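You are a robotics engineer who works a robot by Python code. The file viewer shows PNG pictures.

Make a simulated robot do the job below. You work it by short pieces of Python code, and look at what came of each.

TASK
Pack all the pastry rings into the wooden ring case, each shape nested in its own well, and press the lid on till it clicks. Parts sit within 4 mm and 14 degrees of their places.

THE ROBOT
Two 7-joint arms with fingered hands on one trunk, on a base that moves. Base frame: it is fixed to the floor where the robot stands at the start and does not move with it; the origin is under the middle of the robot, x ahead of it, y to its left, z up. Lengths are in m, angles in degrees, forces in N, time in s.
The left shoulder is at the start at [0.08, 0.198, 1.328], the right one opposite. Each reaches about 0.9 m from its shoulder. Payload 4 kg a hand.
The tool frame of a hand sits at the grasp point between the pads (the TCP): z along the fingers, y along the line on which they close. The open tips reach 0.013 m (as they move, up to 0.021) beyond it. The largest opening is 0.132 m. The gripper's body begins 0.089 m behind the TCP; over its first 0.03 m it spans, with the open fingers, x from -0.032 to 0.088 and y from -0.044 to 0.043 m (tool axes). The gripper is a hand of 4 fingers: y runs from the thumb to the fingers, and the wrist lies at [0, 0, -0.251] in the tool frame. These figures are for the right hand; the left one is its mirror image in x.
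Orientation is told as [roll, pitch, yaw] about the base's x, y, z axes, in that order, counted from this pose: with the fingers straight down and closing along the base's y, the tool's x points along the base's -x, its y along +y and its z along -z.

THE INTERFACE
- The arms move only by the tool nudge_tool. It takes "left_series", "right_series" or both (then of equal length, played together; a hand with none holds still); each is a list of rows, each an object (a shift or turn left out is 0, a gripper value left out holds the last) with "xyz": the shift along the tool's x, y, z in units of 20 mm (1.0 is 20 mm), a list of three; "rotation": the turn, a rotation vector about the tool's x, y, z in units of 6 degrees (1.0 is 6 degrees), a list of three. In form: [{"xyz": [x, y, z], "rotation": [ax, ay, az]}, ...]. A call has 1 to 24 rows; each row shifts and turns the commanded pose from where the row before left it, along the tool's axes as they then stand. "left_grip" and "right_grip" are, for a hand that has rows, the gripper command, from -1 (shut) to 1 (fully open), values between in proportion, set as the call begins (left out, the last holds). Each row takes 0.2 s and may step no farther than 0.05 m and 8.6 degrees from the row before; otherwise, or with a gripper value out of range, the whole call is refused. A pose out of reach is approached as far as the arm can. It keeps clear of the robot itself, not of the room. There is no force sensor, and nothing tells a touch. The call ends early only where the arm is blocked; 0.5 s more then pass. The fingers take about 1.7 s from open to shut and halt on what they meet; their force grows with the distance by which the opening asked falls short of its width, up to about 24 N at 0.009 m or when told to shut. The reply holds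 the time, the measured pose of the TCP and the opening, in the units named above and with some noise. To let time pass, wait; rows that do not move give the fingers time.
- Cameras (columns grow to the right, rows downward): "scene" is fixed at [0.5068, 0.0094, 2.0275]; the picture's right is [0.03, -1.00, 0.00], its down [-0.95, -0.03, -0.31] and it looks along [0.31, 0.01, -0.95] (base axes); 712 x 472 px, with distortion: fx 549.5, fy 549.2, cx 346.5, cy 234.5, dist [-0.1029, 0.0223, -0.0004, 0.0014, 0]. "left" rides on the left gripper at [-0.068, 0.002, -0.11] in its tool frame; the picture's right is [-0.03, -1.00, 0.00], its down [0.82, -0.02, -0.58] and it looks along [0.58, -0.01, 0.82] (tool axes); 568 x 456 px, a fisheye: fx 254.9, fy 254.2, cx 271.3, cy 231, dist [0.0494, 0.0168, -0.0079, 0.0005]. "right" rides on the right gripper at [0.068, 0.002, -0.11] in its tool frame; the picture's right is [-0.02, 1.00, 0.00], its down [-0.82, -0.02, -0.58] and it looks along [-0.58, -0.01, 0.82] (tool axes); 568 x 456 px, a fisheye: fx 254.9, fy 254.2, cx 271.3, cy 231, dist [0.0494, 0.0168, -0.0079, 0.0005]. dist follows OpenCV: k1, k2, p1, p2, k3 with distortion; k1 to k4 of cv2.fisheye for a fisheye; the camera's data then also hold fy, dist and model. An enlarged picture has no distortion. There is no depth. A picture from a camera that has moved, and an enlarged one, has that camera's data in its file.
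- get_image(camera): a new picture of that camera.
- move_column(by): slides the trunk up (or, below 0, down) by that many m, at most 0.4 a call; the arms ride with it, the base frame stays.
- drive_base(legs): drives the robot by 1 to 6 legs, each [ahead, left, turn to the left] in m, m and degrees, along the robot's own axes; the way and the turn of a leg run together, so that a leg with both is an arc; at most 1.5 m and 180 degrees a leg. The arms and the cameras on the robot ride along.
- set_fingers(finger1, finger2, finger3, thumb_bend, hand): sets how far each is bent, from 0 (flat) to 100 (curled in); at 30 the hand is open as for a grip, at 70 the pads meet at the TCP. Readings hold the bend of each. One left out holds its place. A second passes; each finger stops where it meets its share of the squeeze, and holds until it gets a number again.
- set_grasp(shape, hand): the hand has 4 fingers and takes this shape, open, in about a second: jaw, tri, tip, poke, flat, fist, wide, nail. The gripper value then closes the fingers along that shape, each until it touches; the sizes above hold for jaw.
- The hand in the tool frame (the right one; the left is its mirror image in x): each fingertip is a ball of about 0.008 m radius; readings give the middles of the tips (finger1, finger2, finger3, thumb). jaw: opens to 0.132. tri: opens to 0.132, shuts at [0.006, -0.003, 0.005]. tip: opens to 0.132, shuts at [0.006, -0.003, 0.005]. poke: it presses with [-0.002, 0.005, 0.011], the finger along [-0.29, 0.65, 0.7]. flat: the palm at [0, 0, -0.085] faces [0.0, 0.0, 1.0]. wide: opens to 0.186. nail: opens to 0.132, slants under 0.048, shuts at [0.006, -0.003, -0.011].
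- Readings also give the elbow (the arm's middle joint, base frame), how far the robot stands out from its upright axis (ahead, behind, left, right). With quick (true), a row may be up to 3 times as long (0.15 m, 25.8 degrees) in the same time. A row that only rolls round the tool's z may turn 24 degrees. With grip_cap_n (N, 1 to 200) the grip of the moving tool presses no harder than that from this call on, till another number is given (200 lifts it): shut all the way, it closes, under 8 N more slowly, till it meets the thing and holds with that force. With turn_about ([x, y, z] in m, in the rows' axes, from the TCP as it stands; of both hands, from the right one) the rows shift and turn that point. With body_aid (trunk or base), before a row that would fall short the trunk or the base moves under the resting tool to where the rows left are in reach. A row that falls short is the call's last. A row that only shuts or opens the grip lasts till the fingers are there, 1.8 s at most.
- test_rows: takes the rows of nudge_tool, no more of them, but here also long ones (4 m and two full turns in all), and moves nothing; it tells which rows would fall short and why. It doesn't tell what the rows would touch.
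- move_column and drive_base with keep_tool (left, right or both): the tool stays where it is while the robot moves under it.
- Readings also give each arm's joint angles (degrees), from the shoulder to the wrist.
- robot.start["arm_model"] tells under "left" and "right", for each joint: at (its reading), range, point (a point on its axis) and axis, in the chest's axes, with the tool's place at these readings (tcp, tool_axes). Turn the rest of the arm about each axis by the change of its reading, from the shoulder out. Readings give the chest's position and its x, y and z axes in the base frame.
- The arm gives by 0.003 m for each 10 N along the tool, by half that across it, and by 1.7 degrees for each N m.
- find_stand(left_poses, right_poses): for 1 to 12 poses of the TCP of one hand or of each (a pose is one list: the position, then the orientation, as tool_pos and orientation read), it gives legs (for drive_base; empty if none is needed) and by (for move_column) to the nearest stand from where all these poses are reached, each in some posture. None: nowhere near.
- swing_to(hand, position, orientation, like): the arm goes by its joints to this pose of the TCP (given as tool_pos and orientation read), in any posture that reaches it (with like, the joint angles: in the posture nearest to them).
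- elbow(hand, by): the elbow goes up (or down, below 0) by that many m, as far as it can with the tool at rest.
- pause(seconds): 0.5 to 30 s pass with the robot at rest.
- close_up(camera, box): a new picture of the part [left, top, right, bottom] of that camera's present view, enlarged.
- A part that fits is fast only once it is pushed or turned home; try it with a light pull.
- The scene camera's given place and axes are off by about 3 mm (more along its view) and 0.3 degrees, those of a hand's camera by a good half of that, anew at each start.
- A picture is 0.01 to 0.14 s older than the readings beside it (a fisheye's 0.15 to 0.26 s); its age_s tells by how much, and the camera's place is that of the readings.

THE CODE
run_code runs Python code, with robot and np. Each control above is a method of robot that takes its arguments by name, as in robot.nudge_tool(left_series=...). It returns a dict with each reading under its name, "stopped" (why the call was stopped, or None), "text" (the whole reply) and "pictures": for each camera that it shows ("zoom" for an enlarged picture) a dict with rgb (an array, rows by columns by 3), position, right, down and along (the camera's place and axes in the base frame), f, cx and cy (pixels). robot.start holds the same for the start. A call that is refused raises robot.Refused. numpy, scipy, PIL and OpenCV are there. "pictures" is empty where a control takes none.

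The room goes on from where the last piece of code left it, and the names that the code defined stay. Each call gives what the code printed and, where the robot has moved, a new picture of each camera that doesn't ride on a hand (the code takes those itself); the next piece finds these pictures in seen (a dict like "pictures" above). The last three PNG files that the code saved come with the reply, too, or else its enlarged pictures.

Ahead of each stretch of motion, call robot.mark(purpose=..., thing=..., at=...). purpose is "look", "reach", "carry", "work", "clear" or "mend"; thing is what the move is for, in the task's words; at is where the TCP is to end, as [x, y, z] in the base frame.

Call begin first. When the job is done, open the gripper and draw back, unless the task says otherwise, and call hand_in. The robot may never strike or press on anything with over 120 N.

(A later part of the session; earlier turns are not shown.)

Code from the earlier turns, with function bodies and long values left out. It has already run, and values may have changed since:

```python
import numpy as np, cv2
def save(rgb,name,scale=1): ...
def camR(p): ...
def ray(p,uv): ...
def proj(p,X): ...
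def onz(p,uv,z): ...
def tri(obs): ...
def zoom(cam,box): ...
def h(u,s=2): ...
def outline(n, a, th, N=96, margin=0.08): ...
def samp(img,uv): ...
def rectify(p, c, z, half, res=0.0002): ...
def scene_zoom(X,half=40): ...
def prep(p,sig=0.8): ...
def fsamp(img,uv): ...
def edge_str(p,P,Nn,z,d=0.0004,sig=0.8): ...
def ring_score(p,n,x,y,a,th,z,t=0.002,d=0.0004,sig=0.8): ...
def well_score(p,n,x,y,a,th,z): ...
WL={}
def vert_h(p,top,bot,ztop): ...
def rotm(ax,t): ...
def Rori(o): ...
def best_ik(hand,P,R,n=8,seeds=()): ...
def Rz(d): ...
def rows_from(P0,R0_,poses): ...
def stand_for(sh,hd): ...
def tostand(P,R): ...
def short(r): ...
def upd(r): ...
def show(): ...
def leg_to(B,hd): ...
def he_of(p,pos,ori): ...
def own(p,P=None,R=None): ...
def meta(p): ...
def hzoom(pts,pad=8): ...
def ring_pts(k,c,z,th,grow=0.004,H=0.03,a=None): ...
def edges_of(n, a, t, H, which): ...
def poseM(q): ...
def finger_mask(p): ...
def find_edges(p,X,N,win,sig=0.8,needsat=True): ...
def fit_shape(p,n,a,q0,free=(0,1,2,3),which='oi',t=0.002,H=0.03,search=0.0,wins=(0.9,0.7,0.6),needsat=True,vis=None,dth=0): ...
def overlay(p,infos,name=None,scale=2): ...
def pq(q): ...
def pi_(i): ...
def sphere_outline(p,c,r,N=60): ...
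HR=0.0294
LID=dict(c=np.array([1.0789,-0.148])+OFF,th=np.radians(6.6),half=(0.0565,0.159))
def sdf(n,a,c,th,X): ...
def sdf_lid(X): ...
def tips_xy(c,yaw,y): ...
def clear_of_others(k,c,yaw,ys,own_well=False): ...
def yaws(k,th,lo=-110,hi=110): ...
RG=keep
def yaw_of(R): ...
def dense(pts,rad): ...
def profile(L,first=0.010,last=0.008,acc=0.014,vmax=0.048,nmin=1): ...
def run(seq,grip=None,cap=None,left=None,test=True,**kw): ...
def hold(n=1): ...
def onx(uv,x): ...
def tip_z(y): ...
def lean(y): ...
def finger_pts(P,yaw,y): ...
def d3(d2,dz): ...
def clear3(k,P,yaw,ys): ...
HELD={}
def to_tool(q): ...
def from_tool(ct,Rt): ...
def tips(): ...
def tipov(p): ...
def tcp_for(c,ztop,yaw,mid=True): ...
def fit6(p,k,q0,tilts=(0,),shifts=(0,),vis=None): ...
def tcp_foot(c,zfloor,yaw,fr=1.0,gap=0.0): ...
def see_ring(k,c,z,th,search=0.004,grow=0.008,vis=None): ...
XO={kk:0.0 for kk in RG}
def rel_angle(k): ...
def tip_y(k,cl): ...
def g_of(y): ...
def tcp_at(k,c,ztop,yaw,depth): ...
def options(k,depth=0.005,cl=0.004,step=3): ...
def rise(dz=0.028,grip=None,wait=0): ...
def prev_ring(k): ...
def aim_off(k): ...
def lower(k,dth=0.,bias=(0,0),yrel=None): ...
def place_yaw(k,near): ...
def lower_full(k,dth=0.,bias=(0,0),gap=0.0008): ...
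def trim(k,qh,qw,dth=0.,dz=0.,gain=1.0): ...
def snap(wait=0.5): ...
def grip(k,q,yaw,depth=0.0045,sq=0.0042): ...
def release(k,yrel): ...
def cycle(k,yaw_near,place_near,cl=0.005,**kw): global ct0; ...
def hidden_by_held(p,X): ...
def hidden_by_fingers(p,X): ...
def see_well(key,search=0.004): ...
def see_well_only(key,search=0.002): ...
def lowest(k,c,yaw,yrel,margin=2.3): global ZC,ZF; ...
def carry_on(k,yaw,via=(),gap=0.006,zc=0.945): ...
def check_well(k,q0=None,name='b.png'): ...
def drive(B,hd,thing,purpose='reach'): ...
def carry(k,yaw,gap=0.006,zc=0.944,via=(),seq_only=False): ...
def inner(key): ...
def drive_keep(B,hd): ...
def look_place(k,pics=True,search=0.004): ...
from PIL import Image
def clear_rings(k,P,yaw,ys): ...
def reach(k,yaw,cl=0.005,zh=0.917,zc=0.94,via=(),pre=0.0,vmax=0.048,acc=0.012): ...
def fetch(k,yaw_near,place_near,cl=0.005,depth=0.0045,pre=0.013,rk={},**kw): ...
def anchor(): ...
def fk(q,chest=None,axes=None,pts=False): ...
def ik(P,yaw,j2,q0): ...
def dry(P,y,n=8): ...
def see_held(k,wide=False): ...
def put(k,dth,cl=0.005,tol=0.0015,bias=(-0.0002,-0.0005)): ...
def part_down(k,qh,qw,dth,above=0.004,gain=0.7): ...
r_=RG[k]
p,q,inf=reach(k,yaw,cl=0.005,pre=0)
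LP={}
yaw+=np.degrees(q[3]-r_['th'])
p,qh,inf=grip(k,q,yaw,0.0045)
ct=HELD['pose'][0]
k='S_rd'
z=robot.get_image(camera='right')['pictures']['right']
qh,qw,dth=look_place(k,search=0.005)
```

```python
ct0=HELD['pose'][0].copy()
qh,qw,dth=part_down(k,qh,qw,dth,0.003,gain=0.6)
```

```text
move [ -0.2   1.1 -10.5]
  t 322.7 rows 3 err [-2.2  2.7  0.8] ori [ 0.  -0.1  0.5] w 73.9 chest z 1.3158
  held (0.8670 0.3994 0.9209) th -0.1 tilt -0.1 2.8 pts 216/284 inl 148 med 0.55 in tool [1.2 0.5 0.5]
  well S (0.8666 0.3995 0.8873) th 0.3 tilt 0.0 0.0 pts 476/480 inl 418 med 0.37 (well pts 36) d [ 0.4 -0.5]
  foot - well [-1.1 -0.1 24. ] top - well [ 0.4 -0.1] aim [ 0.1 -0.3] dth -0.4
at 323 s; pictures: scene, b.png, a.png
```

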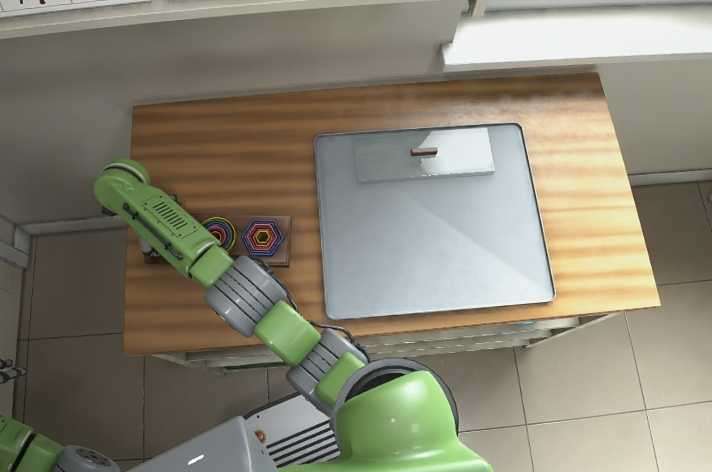

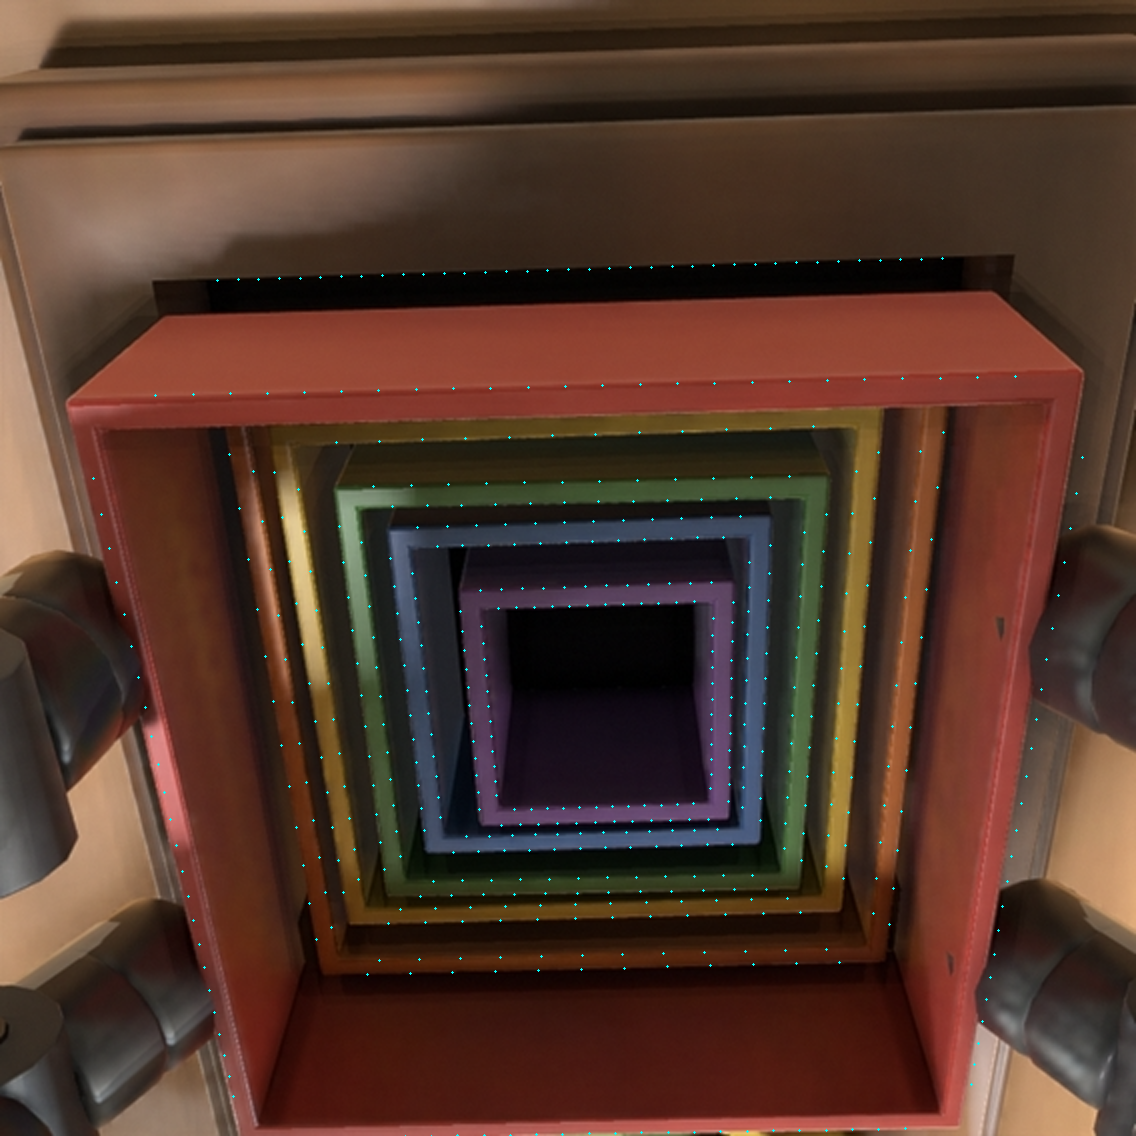

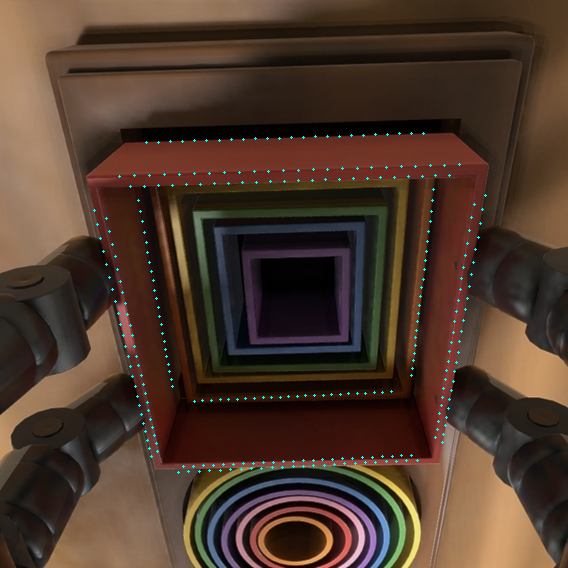

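```python
qh=np.array([0.8664,0.3990,0.9204,np.radians(0.3),np.radians(-0.1),0.0]); HELD['pose']=to_tool(qh); POSE0=HELD['pose']; print(POSE0[0]*1e3)
WL['S']['z']=0.8868
yrel=tip_y(k,0.004); lower(k,0,yrel=yrel,bias=(-0.0001,0.0001)); qh,qw,dth=look_place(k)
```

```text
[ 0.76167629 -0.07352367  0.96210022]
  move [  0.2   0.4 -19.7] drop 4.2 (np.float64(2.4), 'case')
  t 324.5 rows 4 err [-4.9  3.7  1.6] ori [ 0.  -0.1  0.5] w 73.9 chest z 1.3125
  held (0.8663 0.3990 0.8998) th 0.2 tilt -1.0 0.6 pts 228/284 inl 158 med 0.47 in tool [ 0.4 -0.4  1.8]
  well S (0.8680 0.3989 0.8874) th 0.3 tilt 0.0 0.0 pts 486/504 inl 439 med 0.35 (well pts 23) d [ 1.4 -0.6]
  foot - well [-2.  -0.4  2.8] top - well [-1.7  0.1] aim [ 0.1 -0.3] dth -0.2
at 325 s; pictures: scene, b.png, a.png
```

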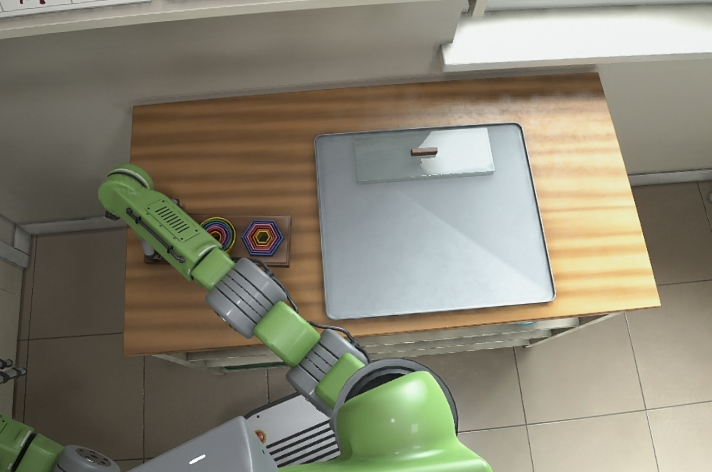

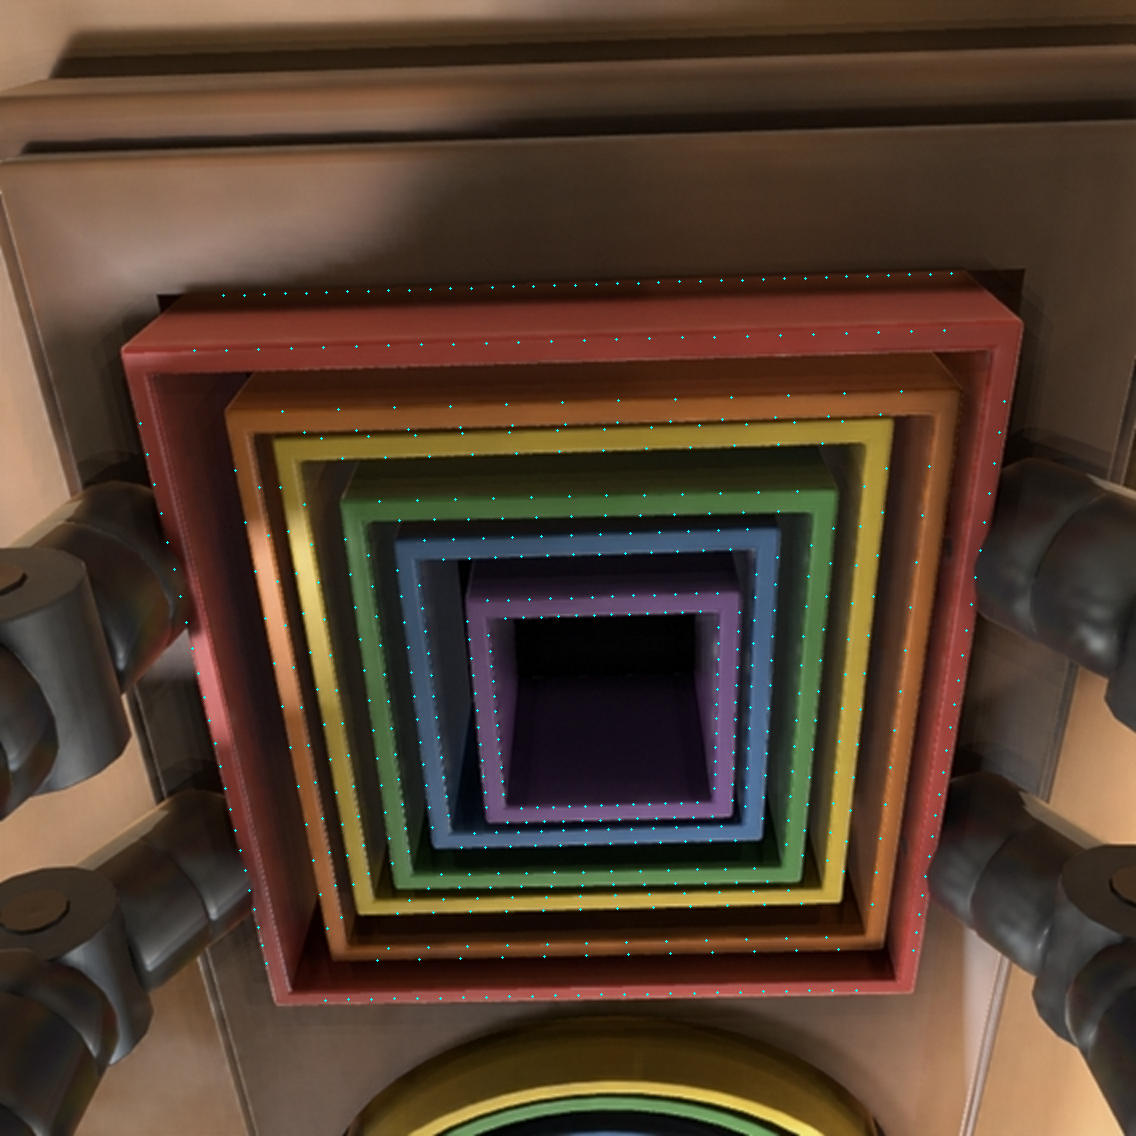

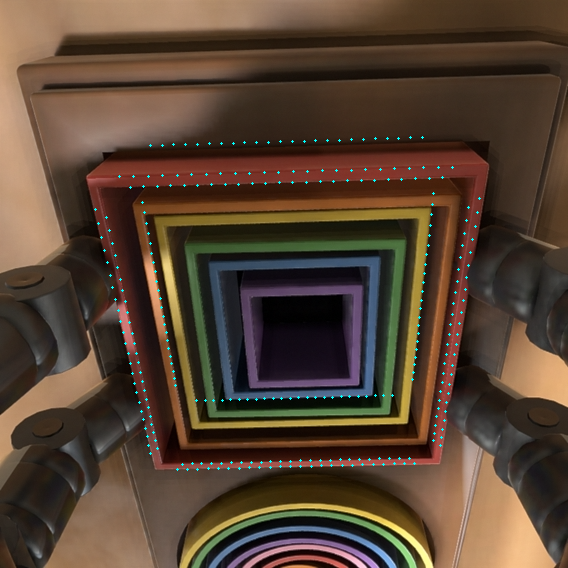

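```python
HELD['pose']=POSE0
release(k,yrel)
LP['caseL3']=own(robot.close_up(camera='right',box=[130,40,410,264])['pictures']['zoom']); LP['caseL3_well']=np.r_[WL['S']['c'],WL['S']['z'],WL['S']['th']]
LP['lid_scene']=robot.close_up(camera='scene',box=[345,100,505,206])['pictures']['zoom']; Image.fromarray(LP['lid_scene']['rgb']).resize((1424,944),Image.LANCZOS).save('c.png')
Image.fromarray(LP['end1']['rgb']).resize((1136,912),Image.LANCZOS).save('d.png')
```

```text
t 326.4 rows 1 err [-5.   3.6  1.3] ori [ 0.1 -0.1  0.5] w 83.7 chest z 1.3124
  tips [[17.5, 47.8, 4.6], [-18.6, 49.3, 5.2], [-17.9, -51.0, 5.3], [17.7, -49.4, 5.8]] [45.0, 45.0, 44.0, 45.0] 326.4
  well S (0.8682 0.3991 0.8879) th 0.1 tilt 0.0 0.0 pts 553/585 inl 426 med 0.45 (well pts 79) d [0.1 0.2]
    S_pu off [ 1.  -0.5] above case 9.7 dth 0.5 pts 187/192 inl 180 med 0.26
    S_bl off [-0.5  0.9] above case 9.3 dth 0.6 pts 192/192 inl 192 med 0.30
    S_gr off [-0.3 -0.2] above case 9.2 dth 0.0 pts 192/192 inl 187 med 0.31
    S_ye off [-0.6  1.1] above case 9.1 dth 0.5 pts 190/192 inl 189 med 0.38
    S_or off [ 0.3 -1.2] above case 9.2 dth 0.3 pts 181/192 inl 172 med 0.42
    S_rd off [-1.5 -0.7] above case 9.1 dth 0.4 pts 191/192 inl 177 med 0.34
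    seated offs {'S_or': [0.3, -1.0], 'S_gr': [-0.3, -0.1], 'S_rd': [-1.5, -0.6], 'S_pu': [1.0, -0.6], 'S_ye': [-0.6, 1.3], 'S_bl': [-0.5, 1.0]}
at 326 s; pictures: scene, b.png, c.png, d.png
```

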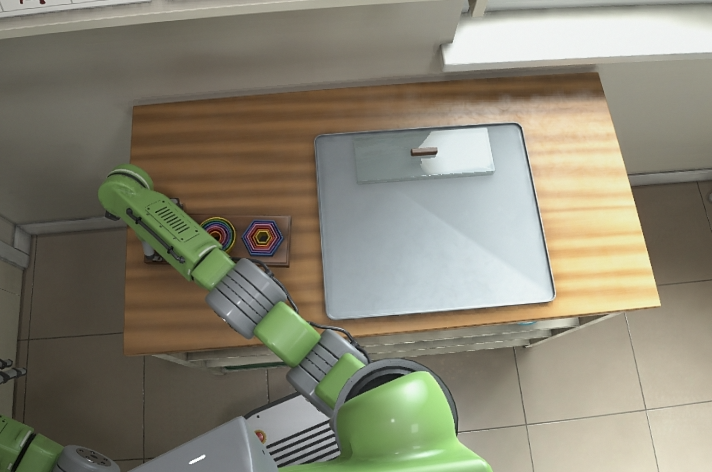

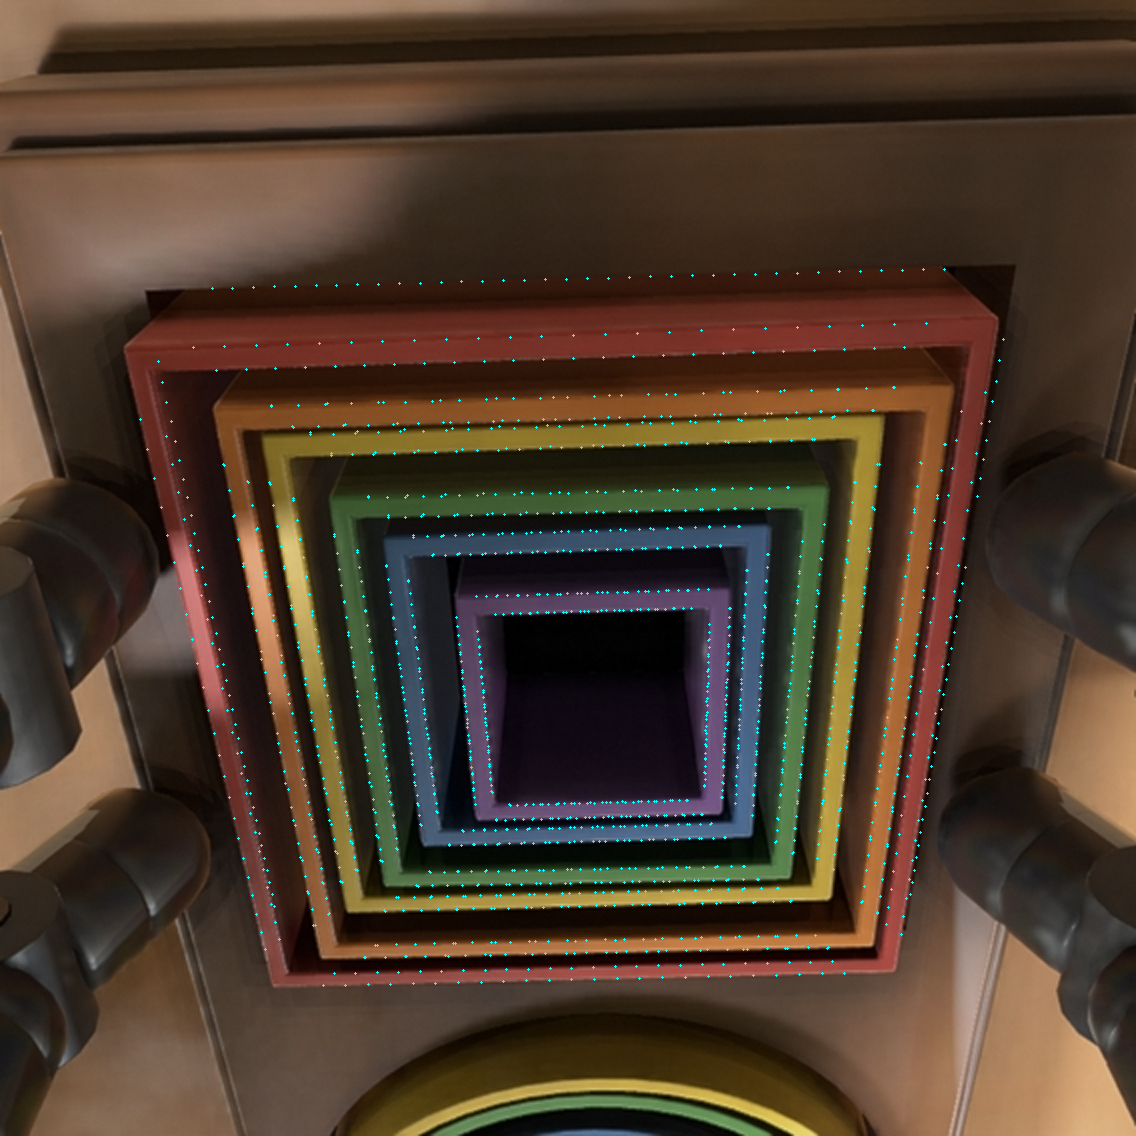

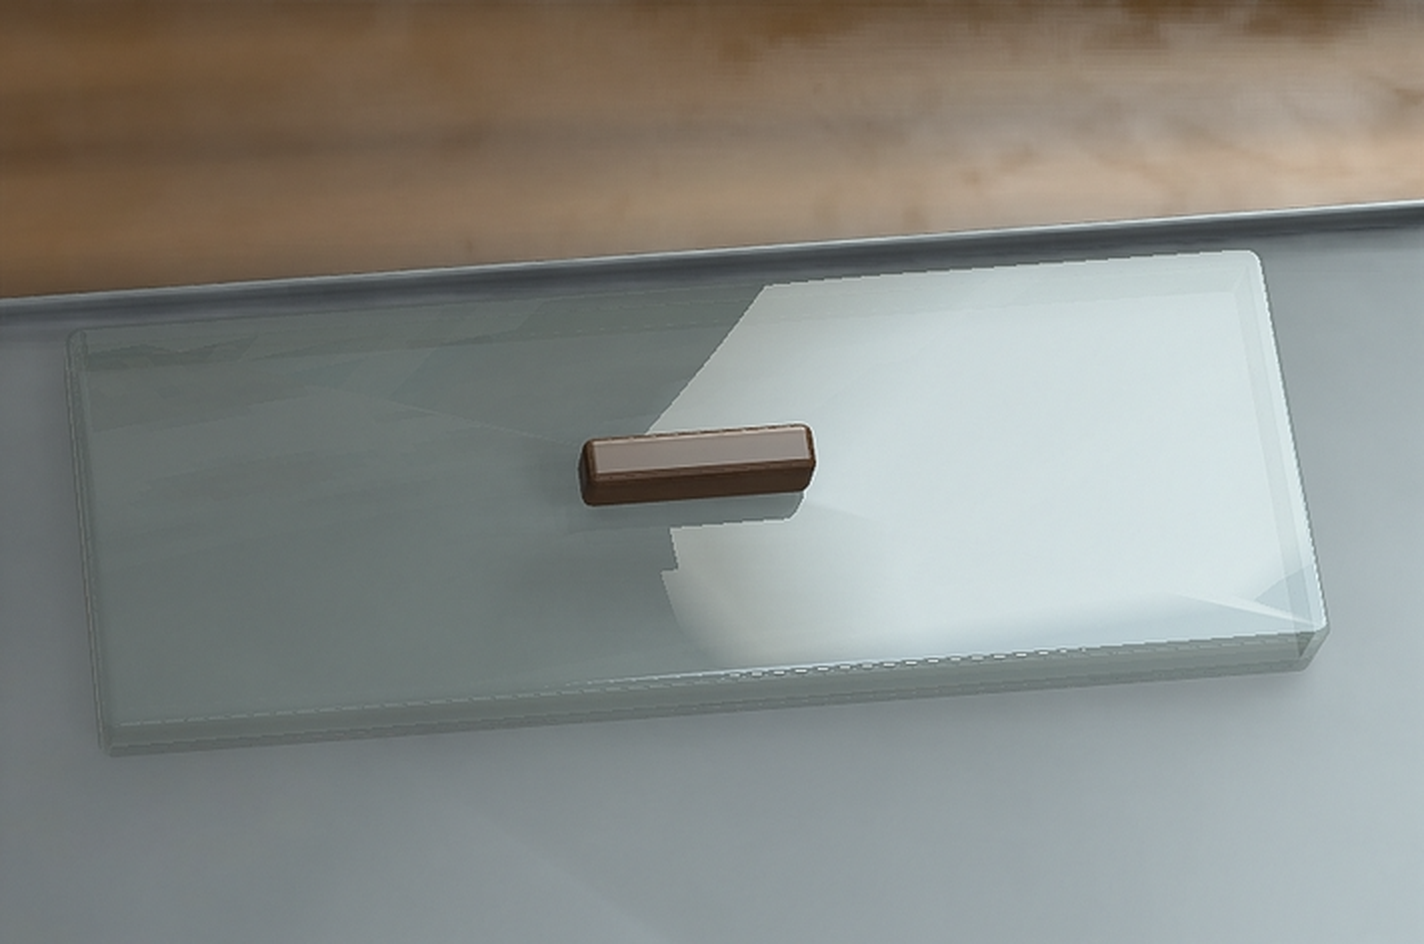

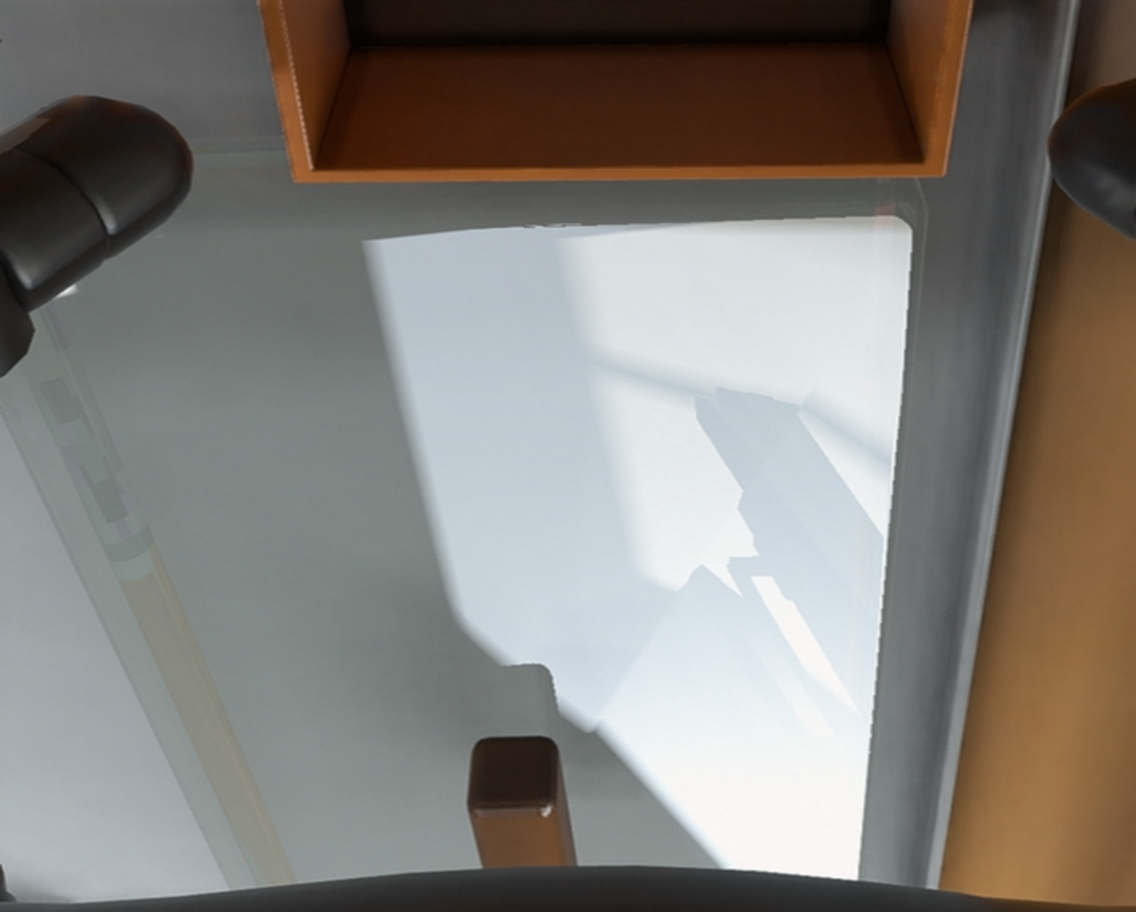

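```python
print(LID, {a:(b['c'].round(4),round(b['z'],4),round(np.degrees(b['th']),2)) for a,b in WL.items()})
Image.fromarray(LP['case_scene']['rgb']).resize((1424,944),Image.LANCZOS).save('a.png')
Image.fromarray(LP['caseL1']['rgb']).resize((1136,912),Image.LANCZOS).save('b.png')
Image.fromarray(LP['caseL2']['rgb']).resize((1136,912),Image.LANCZOS).save('c.png')
```

```text
{'c': array([ 1.0849, -0.1558]), 'th': np.float64(0.11519173063162574), 'half': (0.0565, 0.159)} {'S': (array([0.8682, 0.3991]), np.float64(0.8879), np.float64(0.14)), 'H': (array([0.8674, 0.1961]), np.float64(0.8876), np.float64(0.61)), 'C': (array([0.8673, 0.2971]), np.float64(0.8861), np.float64(0.8))}
at 326 s; pictures: a.png, b.png, c.png
```

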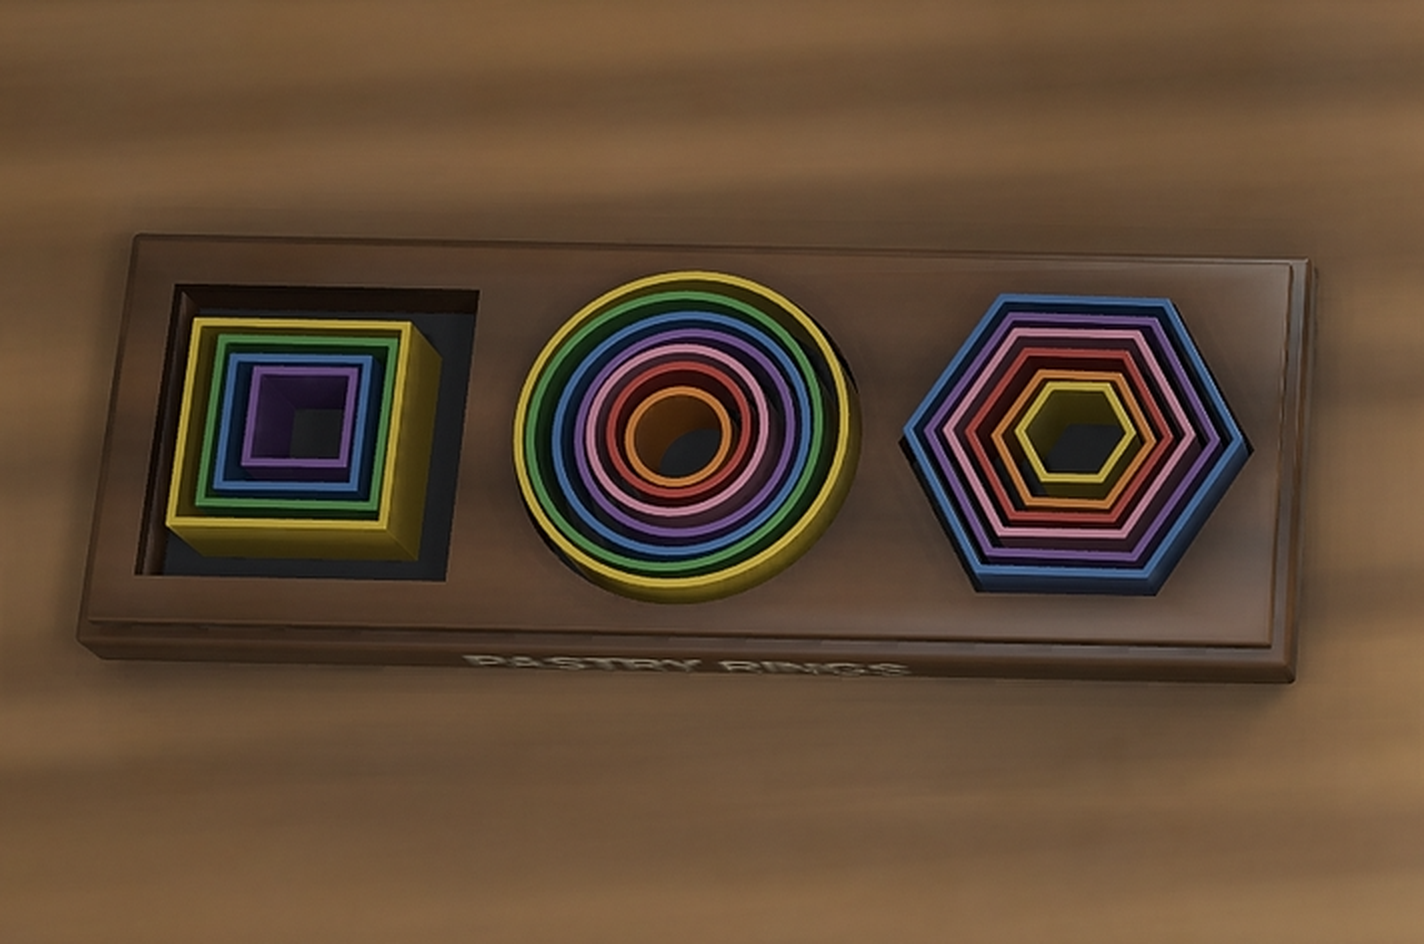

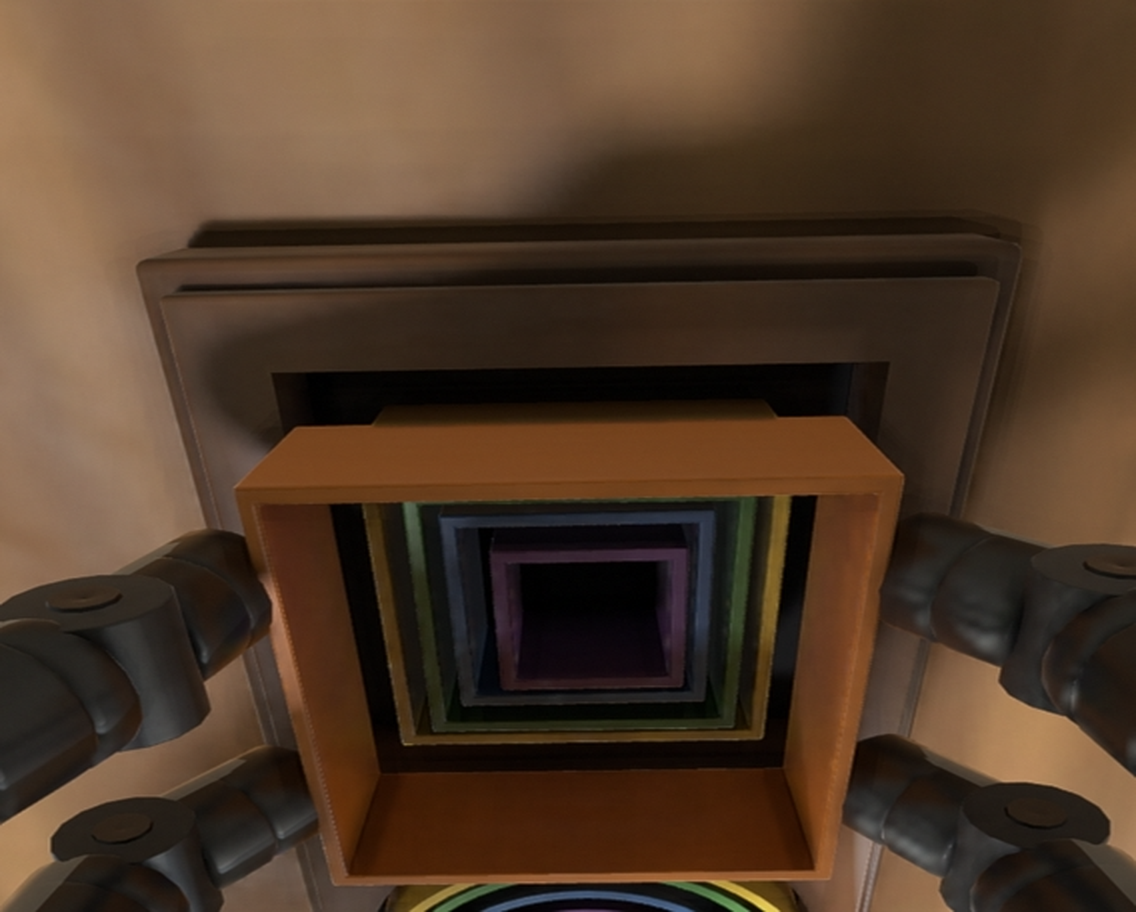

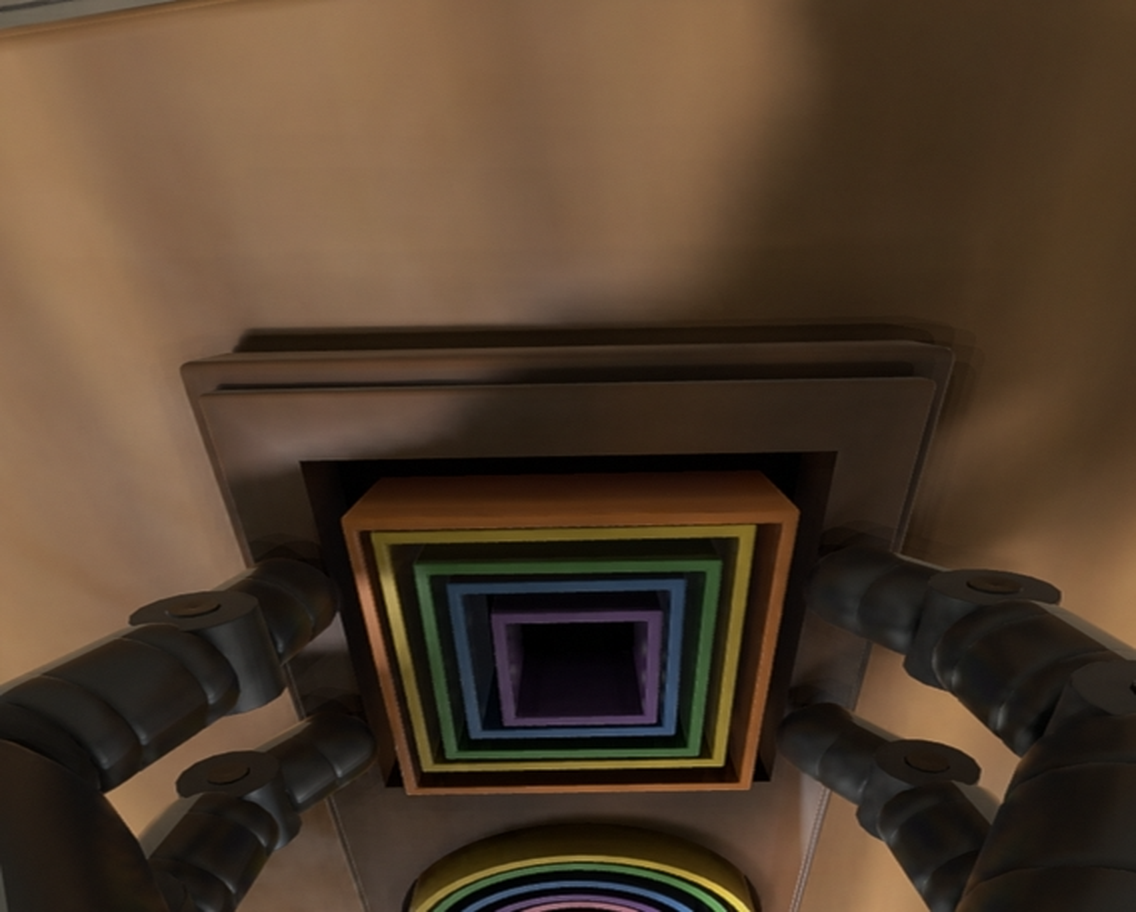

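```python
def P2(p,uv,z): return onz(p,(np.array(uv,float)+0.5)/2-0.5,z)
def loc(X,c,th): return ((X[:,:2]-c[:2])@rotm([0,0,1],th)[:2,:2]*1e3).round(1)
w=LP['caseL1_well']; p=LP['caseL1']
print('well corners',loc(P2(p,[(271.5,373),(889,361.5)],w[2]),w,w[3]))
print('plinth corners',loc(P2(p,[(160,294),(998,277)],w[2]),w,w[3]))
for dz in (0.004,0.005,0.006,0.007,0.008): print(dz,'shoulder',loc(P2(p,[(136,260),(1022,241)],w[2]-dz),w,w[3]).tolist(), 'plinth foot',loc(P2(p,[(180,287),(976,265)],w[2]-dz),w,w[3]).tolist())
w=LP['caseL2_well']; p=LP['caseL2']
print('well corners',loc(P2(p,[(300,461),(838,451)],w[2]),w,w[3]))
print('plinth corners',loc(P2(p,[(199,393),(936,378)],w[2]),w,w[3]))
for dz in (0.004,0.005,0.006,0.007,0.008): print(dz,'shoulder',loc(P2(p,[(179,362),(955,345)],w[2]-dz),w,w[3]).tolist())
p=LP['case_scene']
for z in (0.8865,0.890):
    X=P2(p,[(175,284),(480,290),(445,581),(134,574)],z); c=X.mean(0); th=np.arctan2(X[1,0]-X[0,0]+X[2,0]-X[3,0],-(X[1,1]-X[0,1]+X[2,1]-X[3,1])); print(z,c.round(4),np.degrees(th).round(2),loc(X,c,th).tolist())
    Y=P2(p,[(136,234),(1293,263),(1271,647),(88,621)],z); c2=Y.mean(0); th2=np.arctan2(Y[1,0]-Y[0,0]+Y[2,0]-Y[3,0],-(Y[1,1]-Y[0,1]+Y[2,1]-Y[3,1])); print('   plinth',c2.round(4),np.degrees(th2).round(2),loc(Y,c2,th2).tolist(),'sq well rel',loc(c[None],c2,th2))
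    Z=P2(p,[(1254,450),(1157,596),(977,592)],z); print('   hex',loc(Z,c2,th2).tolist())
p=LP['lid_scene']
for z in (0.884,0.888):
    Y=P2(p,[(70,330),(1260,249),(1329,630),(103,727)],z); c2=Y.mean(0); th2=np.arctan2(Y[1,0]-Y[0,0]+Y[2,0]-Y[3,0],-(Y[1,1]-Y[0,1]+Y[2,1]-Y[3,1])); print('lid',z,c2.round(4),np.degrees(th2).round(2),loc(Y,c2,th2).tolist())
    print('   foot',loc(P2(p,[(103,757),(1306,670)],0.8645),c2,th2).tolist(),'knob foot',loc(P2(p,[(585,506),(810,489)],z),c2,th2).tolist(),'knob top',loc(P2(p,[(587,439),(812,423),(816,462),(590,479)],z+0.015),c2,th2).tolist())
```

```text
well corners [[-38.4  51.5]
 [ 39.3  51.2]]
plinth corners [[-50.4  60.3]
 [ 51.1  60. ]]
0.004 shoulder [[-53.8, 63.6], [54.6, 63.4]] plinth foot [[-49.0, 60.7], [49.5, 61.0]]
0.005 shoulder [[-54.1, 63.6], [54.9, 63.3]] plinth foot [[-49.3, 60.6], [49.8, 60.9]]
0.006 shoulder [[-54.5, 63.6], [55.3, 63.3]] plinth foot [[-49.6, 60.6], [50.1, 60.9]]
0.007 shoulder [[-54.8, 63.5], [55.6, 63.2]] plinth foot [[-50.0, 60.5], [50.4, 60.8]]
0.008 shoulder [[-55.1, 63.5], [56.0, 63.2]] plinth foot [[-50.3, 60.4], [50.7, 60.8]]
well corners [[-37.   55.9]
 [ 38.4  55.4]]
plinth corners [[-48.7  64.1]
 [ 50.   63.6]]
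0.004 shoulder [[-52.0, 67.6], [53.2, 67.2]]
0.005 shoulder [[-52.4, 67.6], [53.6, 67.2]]
0.006 shoulder [[-52.8, 67.6], [54.0, 67.2]]
0.007 shoulder [[-53.3, 67.6], [54.4, 67.2]]
0.008 shoulder [[-53.7, 67.6], [54.8, 67.1]]
0.8865 [0.8588 0.4091 0.8865] 0.67 [[40.6, 41.0], [40.7, -41.2], [-40.7, -41.0], [-40.6, 41.2]]
   plinth [0.8601 0.3056 0.8865] 0.53 [[54.1, 157.0], [53.5, -155.8], [-53.5, -156.1], [-54.1, 154.9]] sq well rel [[ -0.4 103.5]]
   hex [[0.5, -148.4], [-40.4, -125.3], [-40.5, -77.9]]
0.89 [0.8577 0.4079 0.89  ] 0.67 [[40.4, 40.9], [40.5, -41.1], [-40.5, -40.8], [-40.4, 41.1]]
   plinth [0.8591 0.3047 0.89  ] 0.53 [[53.9, 156.5], [53.3, -155.3], [-53.3, -155.6], [-53.9, 154.4]] sq well rel [[ -0.4 103.2]]
   hex [[0.5, -148.0], [-40.3, -124.9], [-40.3, -77.7]]
lid 0.884 [ 1.0802 -0.1486  0.884 ] 6.56 [[57.1, 158.5], [55.6, -159.0], [-55.6, -159.1], [-57.1, 159.6]]
   foot [[-57.2, 159.3], [-58.0, -157.7]] knob foot [[-4.9, 28.7], [-4.7, -30.5]] knob top [[6.9, 28.5], [6.8, -30.1], [-4.4, -29.7], [-4.5, 29.1]]
lid 0.888 [ 1.0782 -0.1481  0.888 ] 6.56 [[56.9, 157.9], [55.4, -158.4], [-55.4, -158.5], [-56.9, 159.1]]
   foot [[-55.2, 158.5], [-56.0, -158.5]] knob foot [[-4.8, 28.6], [-4.7, -30.4]] knob top [[6.9, 28.4], [6.8, -30.0], [-4.4, -29.6], [-4.5, 29.0]]
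at 326 s; pictures: none, as the robot has not moved
```

```python
def P3(p,uv,z): 
    h,w_=p['rgb'].shape[:2]; return onz(p,(np.array(uv,float)+0.5)*[w_/1136,h/912]-0.5,z)
w=LP['caseL1_well']; p=LP['caseL1']
print('well corners',loc(P3(p,[(271.5,373),(889,361.5)],w[2]),w,w[3]).tolist())
print('plinth corners',loc(P3(p,[(160,294),(998,277)],w[2]),w,w[3]).tolist())
for dz in (0.004,0.006,0.008): print(dz,'shoulder',loc(P3(p,[(136,260),(1022,241)],w[2]-dz),w,w[3]).tolist(), 'plinth foot',loc(P3(p,[(180,287),(976,265)],w[2]-dz),w,w[3]).tolist())
w=LP['caseL2_well']; p=LP['caseL2']
print('well corners',loc(P3(p,[(300,461),(838,451)],w[2]),w,w[3]).tolist())
print('plinth corners',loc(P3(p,[(199,393),(936,378)],w[2]),w,w[3]).tolist())
for dz in (0.004,0.006,0.008): print(dz,'shoulder',loc(P3(p,[(179,362),(955,345)],w[2]-dz),w,w[3]).tolist(),'plinth foot',loc(P3(p,[(217,388),(912,368)],w[2]-dz),w,w[3]).tolist())
p=LP['end1']; c=np.r_[LID['c'],0]
for z in (0.884,0.886,0.888):
    print(z,'knob foot',loc(P3(p,[(474,737),(556,736)],z),c,LID['th']).tolist(),'reflection top',loc(P3(p,[(549,664)],z),c,LID['th']).tolist(),'corner',loc(P3(p,[(913,216)],z),c,LID['th']).tolist(),'far edge',loc(P3(p,[(860,875)],z),c,LID['th']).tolist())
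for z in (0.899,0.902,0.905): print(z,'knob top',loc(P3(p,[(468,812),(561,811)],z),c,LID['th']).tolist())
print('foot edge near',loc(P3(p,[(0,400),(228,888)],0.8635),c,LID['th']).tolist(),'foot end',loc(P3(p,[(240,152)],0.8635),c,LID['th']).tolist())
p=LP['srd']; print(p['rgb'].shape, 'foot edge',loc(P3(p,[(925,0),(800,330),(745,450)],0.8635),c,LID['th']).tolist())
```

```text
well corners [[-40.3, 40.7], [40.8, 40.8]]
plinth corners [[-52.3, 52.5], [52.6, 52.7]]
0.004 shoulder [[-55.5, 56.8], [55.9, 57.1]] plinth foot [[-50.8, 53.0], [50.8, 54.0]]
0.006 shoulder [[-56.2, 56.6], [56.6, 56.9]] plinth foot [[-51.5, 52.7], [51.4, 53.7]]
0.008 shoulder [[-56.9, 56.5], [57.3, 56.8]] plinth foot [[-52.1, 52.5], [52.1, 53.5]]
well corners [[-40.3, 40.9], [40.9, 40.9]]
plinth corners [[-52.2, 52.6], [52.7, 52.7]]
0.004 shoulder [[-55.3, 57.1], [55.8, 57.3]] plinth foot [[-51.1, 52.9], [50.5, 53.9]]
0.006 shoulder [[-56.2, 56.9], [56.6, 57.1]] plinth foot [[-51.9, 52.6], [51.2, 53.6]]
0.008 shoulder [[-57.1, 56.8], [57.4, 57.0]] plinth foot [[-52.7, 52.4], [52.0, 53.4]]
0.884 knob foot [[-7.5, 23.5], [5.6, 23.1]] reflection top [[6.5, 47.9]] corner [[56.3, 153.8]] far edge [[55.5, -36.9]]
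0.886 knob foot [[-7.0, 27.0], [5.9, 26.6]] reflection top [[6.8, 51.0]] corner [[56.0, 155.5]] far edge [[55.2, -32.6]]
0.888 knob foot [[-6.5, 30.5], [6.2, 30.1]] reflection top [[7.1, 54.2]] corner [[55.6, 157.1]] far edge [[54.8, -28.3]]
0.899 knob top [[-7.4, 23.8], [6.8, 23.4]]
0.902 knob top [[-6.5, 29.7], [7.3, 29.2]]
0.905 knob top [[-5.6, 35.5], [7.9, 35.1]]
foot edge near [[-68.9, 101.8], [-71.7, -80.5]] foot end [[-23.9, 154.5]]
(456, 568, 3) foot edge [[-60.0, 6.1], [-59.1, -99.8], [-57.5, -145.3]]
at 326 s; pictures: none, as the robot has not moved
```

```python
def rect2(p,c,z,th,hx,hy,res=0.0002,R=None):
    gx=np.arange(hx,-hx-1e-9,-res); gy=np.arange(hy,-hy-1e-9,-res); GX,GY=np.meshgrid(gx,gy,indexing='ij')
    R=rotm([0,0,1],th) if R is None else R
    X=np.c_[GX.ravel(),GY.ravel(),np.zeros(GX.size)]@R.T+np.r_[c[:2],z]
    uv=proj(p,X).reshape(*GX.shape,2).astype(np.float32)
    return cv2.remap(np.asarray(p['rgb']).astype(np.uint8),uv[...,0],uv[...,1],cv2.INTER_CUBIC),gx,gy
p=LP['case_scene']; zc_=0.8905
im,gx,gy=rect2(p,(0.8590,0.3046),zc_,np.radians(0.55),0.07,0.175,0.00022)
im=np.clip(im.astype(float)*1.7,0,255).astype(np.uint8).copy()
for y in np.arange(-0.17,0.171,0.01):
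    j=int(round((0.175-y)/0.00022)); cv2.line(im,(j,0),(j,12 if round(y*100)%5 else 25),(0,255,255),1)
save(im,'a.png')
from scipy.signal import find_peaks
def peaks(v,g,th=1.0):
    d=np.linalg.norm(np.gradient(cv2.GaussianBlur(v.astype(np.float32)[None],(0,0),1)[0],axis=0),axis=1); i,_=find_peaks(d,height=th)
    return [(round(float(g[a])*1e3,1),round(float(d[a]),1)) for a in i]
m=np.abs(gx)<0.03; pr=im[m].mean(0); print('left',[t for t in peaks(pr,gy) if t[0]>130])
print('sq right',[t for t in peaks(im[(gx<-0.034)&(gx>-0.039)].mean(0),gy,2) if 50<t[0]<70 or t[0]>135])
m=(np.abs(gx)<0.045)&(np.abs(gx)>0.015); pr=im[m].mean(0); print('right',[t for t in peaks(pr,gy) if t[0]<-148])
for a,b in ((0.07,0.13),(-0.115,-0.09),(0.045,0.058),(-0.06,-0.045)):
    print((a,b),[t for t in peaks(im[:,(gy>a)&(gy<b)].mean(1),gx) if abs(t[0])>38])
for kk in ('C_ye','C_gr','H_bl','H_pu','S_ye','S_gr'):
    r=RG[kk]; c0=np.array([0.859,0.3046])+rotm([0,0,1],0.0096)[:2,:2]@[0,{'S':0.102,'C':0,'H':-0.102}[kk[0]]]+r['off']
    q,inf=fit_shape(p,r['n'],r['a'],[*c0,zc_+0.0094,WL[kk[0]]['th']],free=(0,1,3) if r['n'] else (0,1),H=HR,search=0.0022)
    print(kk,loc((q[:2]-r['off'])[None],np.array([0.859,0.3046]),np.radians(0.55)),pi_(inf))
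```

```text
left [(167.3, 1.2), (165.3, 2.1), (163.1, 3.0), (161.6, 1.6), (160.3, 1.5), (157.0, 20.5), (156.1, 3.5), (155.0, 9.0), (145.7, 1.3), (145.1, 6.1), (144.0, 38.9), (143.1, 4.3), (141.8, 20.0), (140.9, 10.5), (138.7, 8.5), (137.8, 89.5), (135.4, 64.6), (134.5, 7.2), (132.8, 8.8), (131.4, 5.7), (130.6, 44.0)]
sq right [(164.2, 2.2), (163.1, 3.4), (162.0, 2.3), (157.8, 4.3), (157.0, 24.1), (156.1, 4.4), (155.0, 11.0), (144.9, 7.0), (144.0, 43.6), (143.1, 3.9), (142.7, 3.8), (141.8, 30.8), (140.0, 12.2), (138.0, 5.3), (136.3, 12.1), (63.0, 5.7), (62.1, 37.9)]
right [(-149.1, 1.0), (-153.0, 2.0), (-154.6, 28.1), (-155.7, 19.4), (-157.2, 1.7), (-157.9, 5.0), (-158.7, 22.6), (-160.7, 10.6), (-162.0, 3.3), (-162.9, 3.8), (-164.2, 3.1), (-166.2, 2.4), (-169.3, 2.1), (-172.2, 1.6)]
(0.07, 0.13) [(67.1, 2.4), (65.2, 1.6), (63.2, 1.1), (61.9, 3.0), (60.1, 1.1), (58.3, 1.1), (56.1, 1.0), (55.0, 2.9), (53.9, 21.8), (52.8, 3.5), (51.7, 11.6), (41.4, 1.5), (40.7, 6.5), (39.9, 36.3), (38.8, 4.5), (-41.1, 6.6), (-42.0, 35.2), (-42.9, 5.5), (-47.7, 1.2), (-52.8, 2.1), (-53.6, 7.2), (-54.5, 21.8), (-55.8, 8.9), (-56.7, 1.3), (-58.9, 8.5), (-60.0, 5.1), (-60.7, 5.1), (-64.2, 3.0), (-65.3, 15.7), (-67.3, 3.3), (-69.0, 1.8)]
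(-0.115, -0.09) [(68.0, 1.0), (67.1, 1.5), (65.6, 1.6), (62.3, 2.8), (55.5, 1.6), (54.4, 13.2), (53.5, 21.6), (52.6, 10.6), (51.7, 16.3), (50.9, 1.5), (49.5, 7.8), (48.0, 2.2), (46.7, 2.9), (45.1, 1.5), (42.1, 29.8), (40.7, 12.7), (39.9, 62.9), (38.8, 7.2), (-38.2, 5.3), (-40.4, 4.4), (-41.3, 28.4), (-42.4, 3.1), (-43.7, 4.5), (-45.3, 4.1), (-47.9, 3.8), (-49.9, 1.7), (-51.0, 1.4), (-53.6, 32.2), (-55.2, 52.2), (-56.3, 6.5), (-57.4, 3.2), (-58.7, 17.0), (-60.5, 7.8), (-61.8, 2.1), (-63.8, 1.8), (-64.6, 21.9), (-66.8, 4.0), (-67.9, 1.3)]
(0.045, 0.058) [(68.2, 2.8), (66.9, 1.5), (65.2, 2.7), (64.3, 2.0), (63.8, 2.1), (61.9, 1.7), (59.4, 1.3), (55.7, 1.7), (55.0, 4.2), (54.2, 21.4), (53.1, 5.2), (51.7, 9.9), (50.6, 1.2), (48.0, 1.1), (44.5, 1.1), (-43.1, 1.1), (-47.5, 1.3), (-52.5, 2.0), (-53.2, 5.4), (-54.3, 27.6), (-55.6, 17.2), (-56.7, 1.3), (-57.2, 2.5), (-58.5, 8.8), (-59.6, 6.9), (-60.9, 12.9), (-61.8, 43.0), (-62.7, 26.2), (-63.3, 11.6), (-64.0, 28.5), (-65.1, 20.1), (-67.3, 3.9), (-68.2, 2.3)]
(-0.06, -0.045) [(67.1, 1.9), (65.4, 1.1), (64.3, 1.6), (62.3, 2.4), (55.3, 2.8), (54.4, 13.8), (53.3, 9.2), (52.6, 3.7), (51.7, 11.6), (50.9, 2.2), (48.4, 1.1), (47.6, 4.0), (46.5, 1.0), (44.9, 1.1), (-39.6, 1.3), (-45.1, 1.3), (-46.8, 2.0), (-48.6, 2.5), (-51.7, 1.2), (-52.5, 1.6), (-53.9, 26.2), (-55.4, 35.6), (-56.3, 6.1), (-57.8, 3.3), (-58.9, 15.2), (-60.7, 12.8), (-61.6, 44.0), (-62.4, 25.4), (-63.1, 5.2), (-63.8, 6.3), (-65.1, 14.0), (-66.0, 3.6), (-66.8, 4.0), (-68.8, 1.3)]
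C_ye [[-0.8  2.4]] pts 192/192 inl 192 med 0.23
C_gr [[-0.9  2.4]] pts 181/192 inl 181 med 0.15
H_bl [[  -0.6 -100.7]] pts 192/192 inl 192 med 0.26
H_pu [[  -0.7 -100.6]] pts 192/192 inl 192 med 0.27
S_ye [[ -1.2 103.9]] pts 192/192 inl 192 med 0.18
S_gr [[ -1.2 103.3]] pts 168/192 inl 168 med 0.16
at 326 s; pictures: a.png
```

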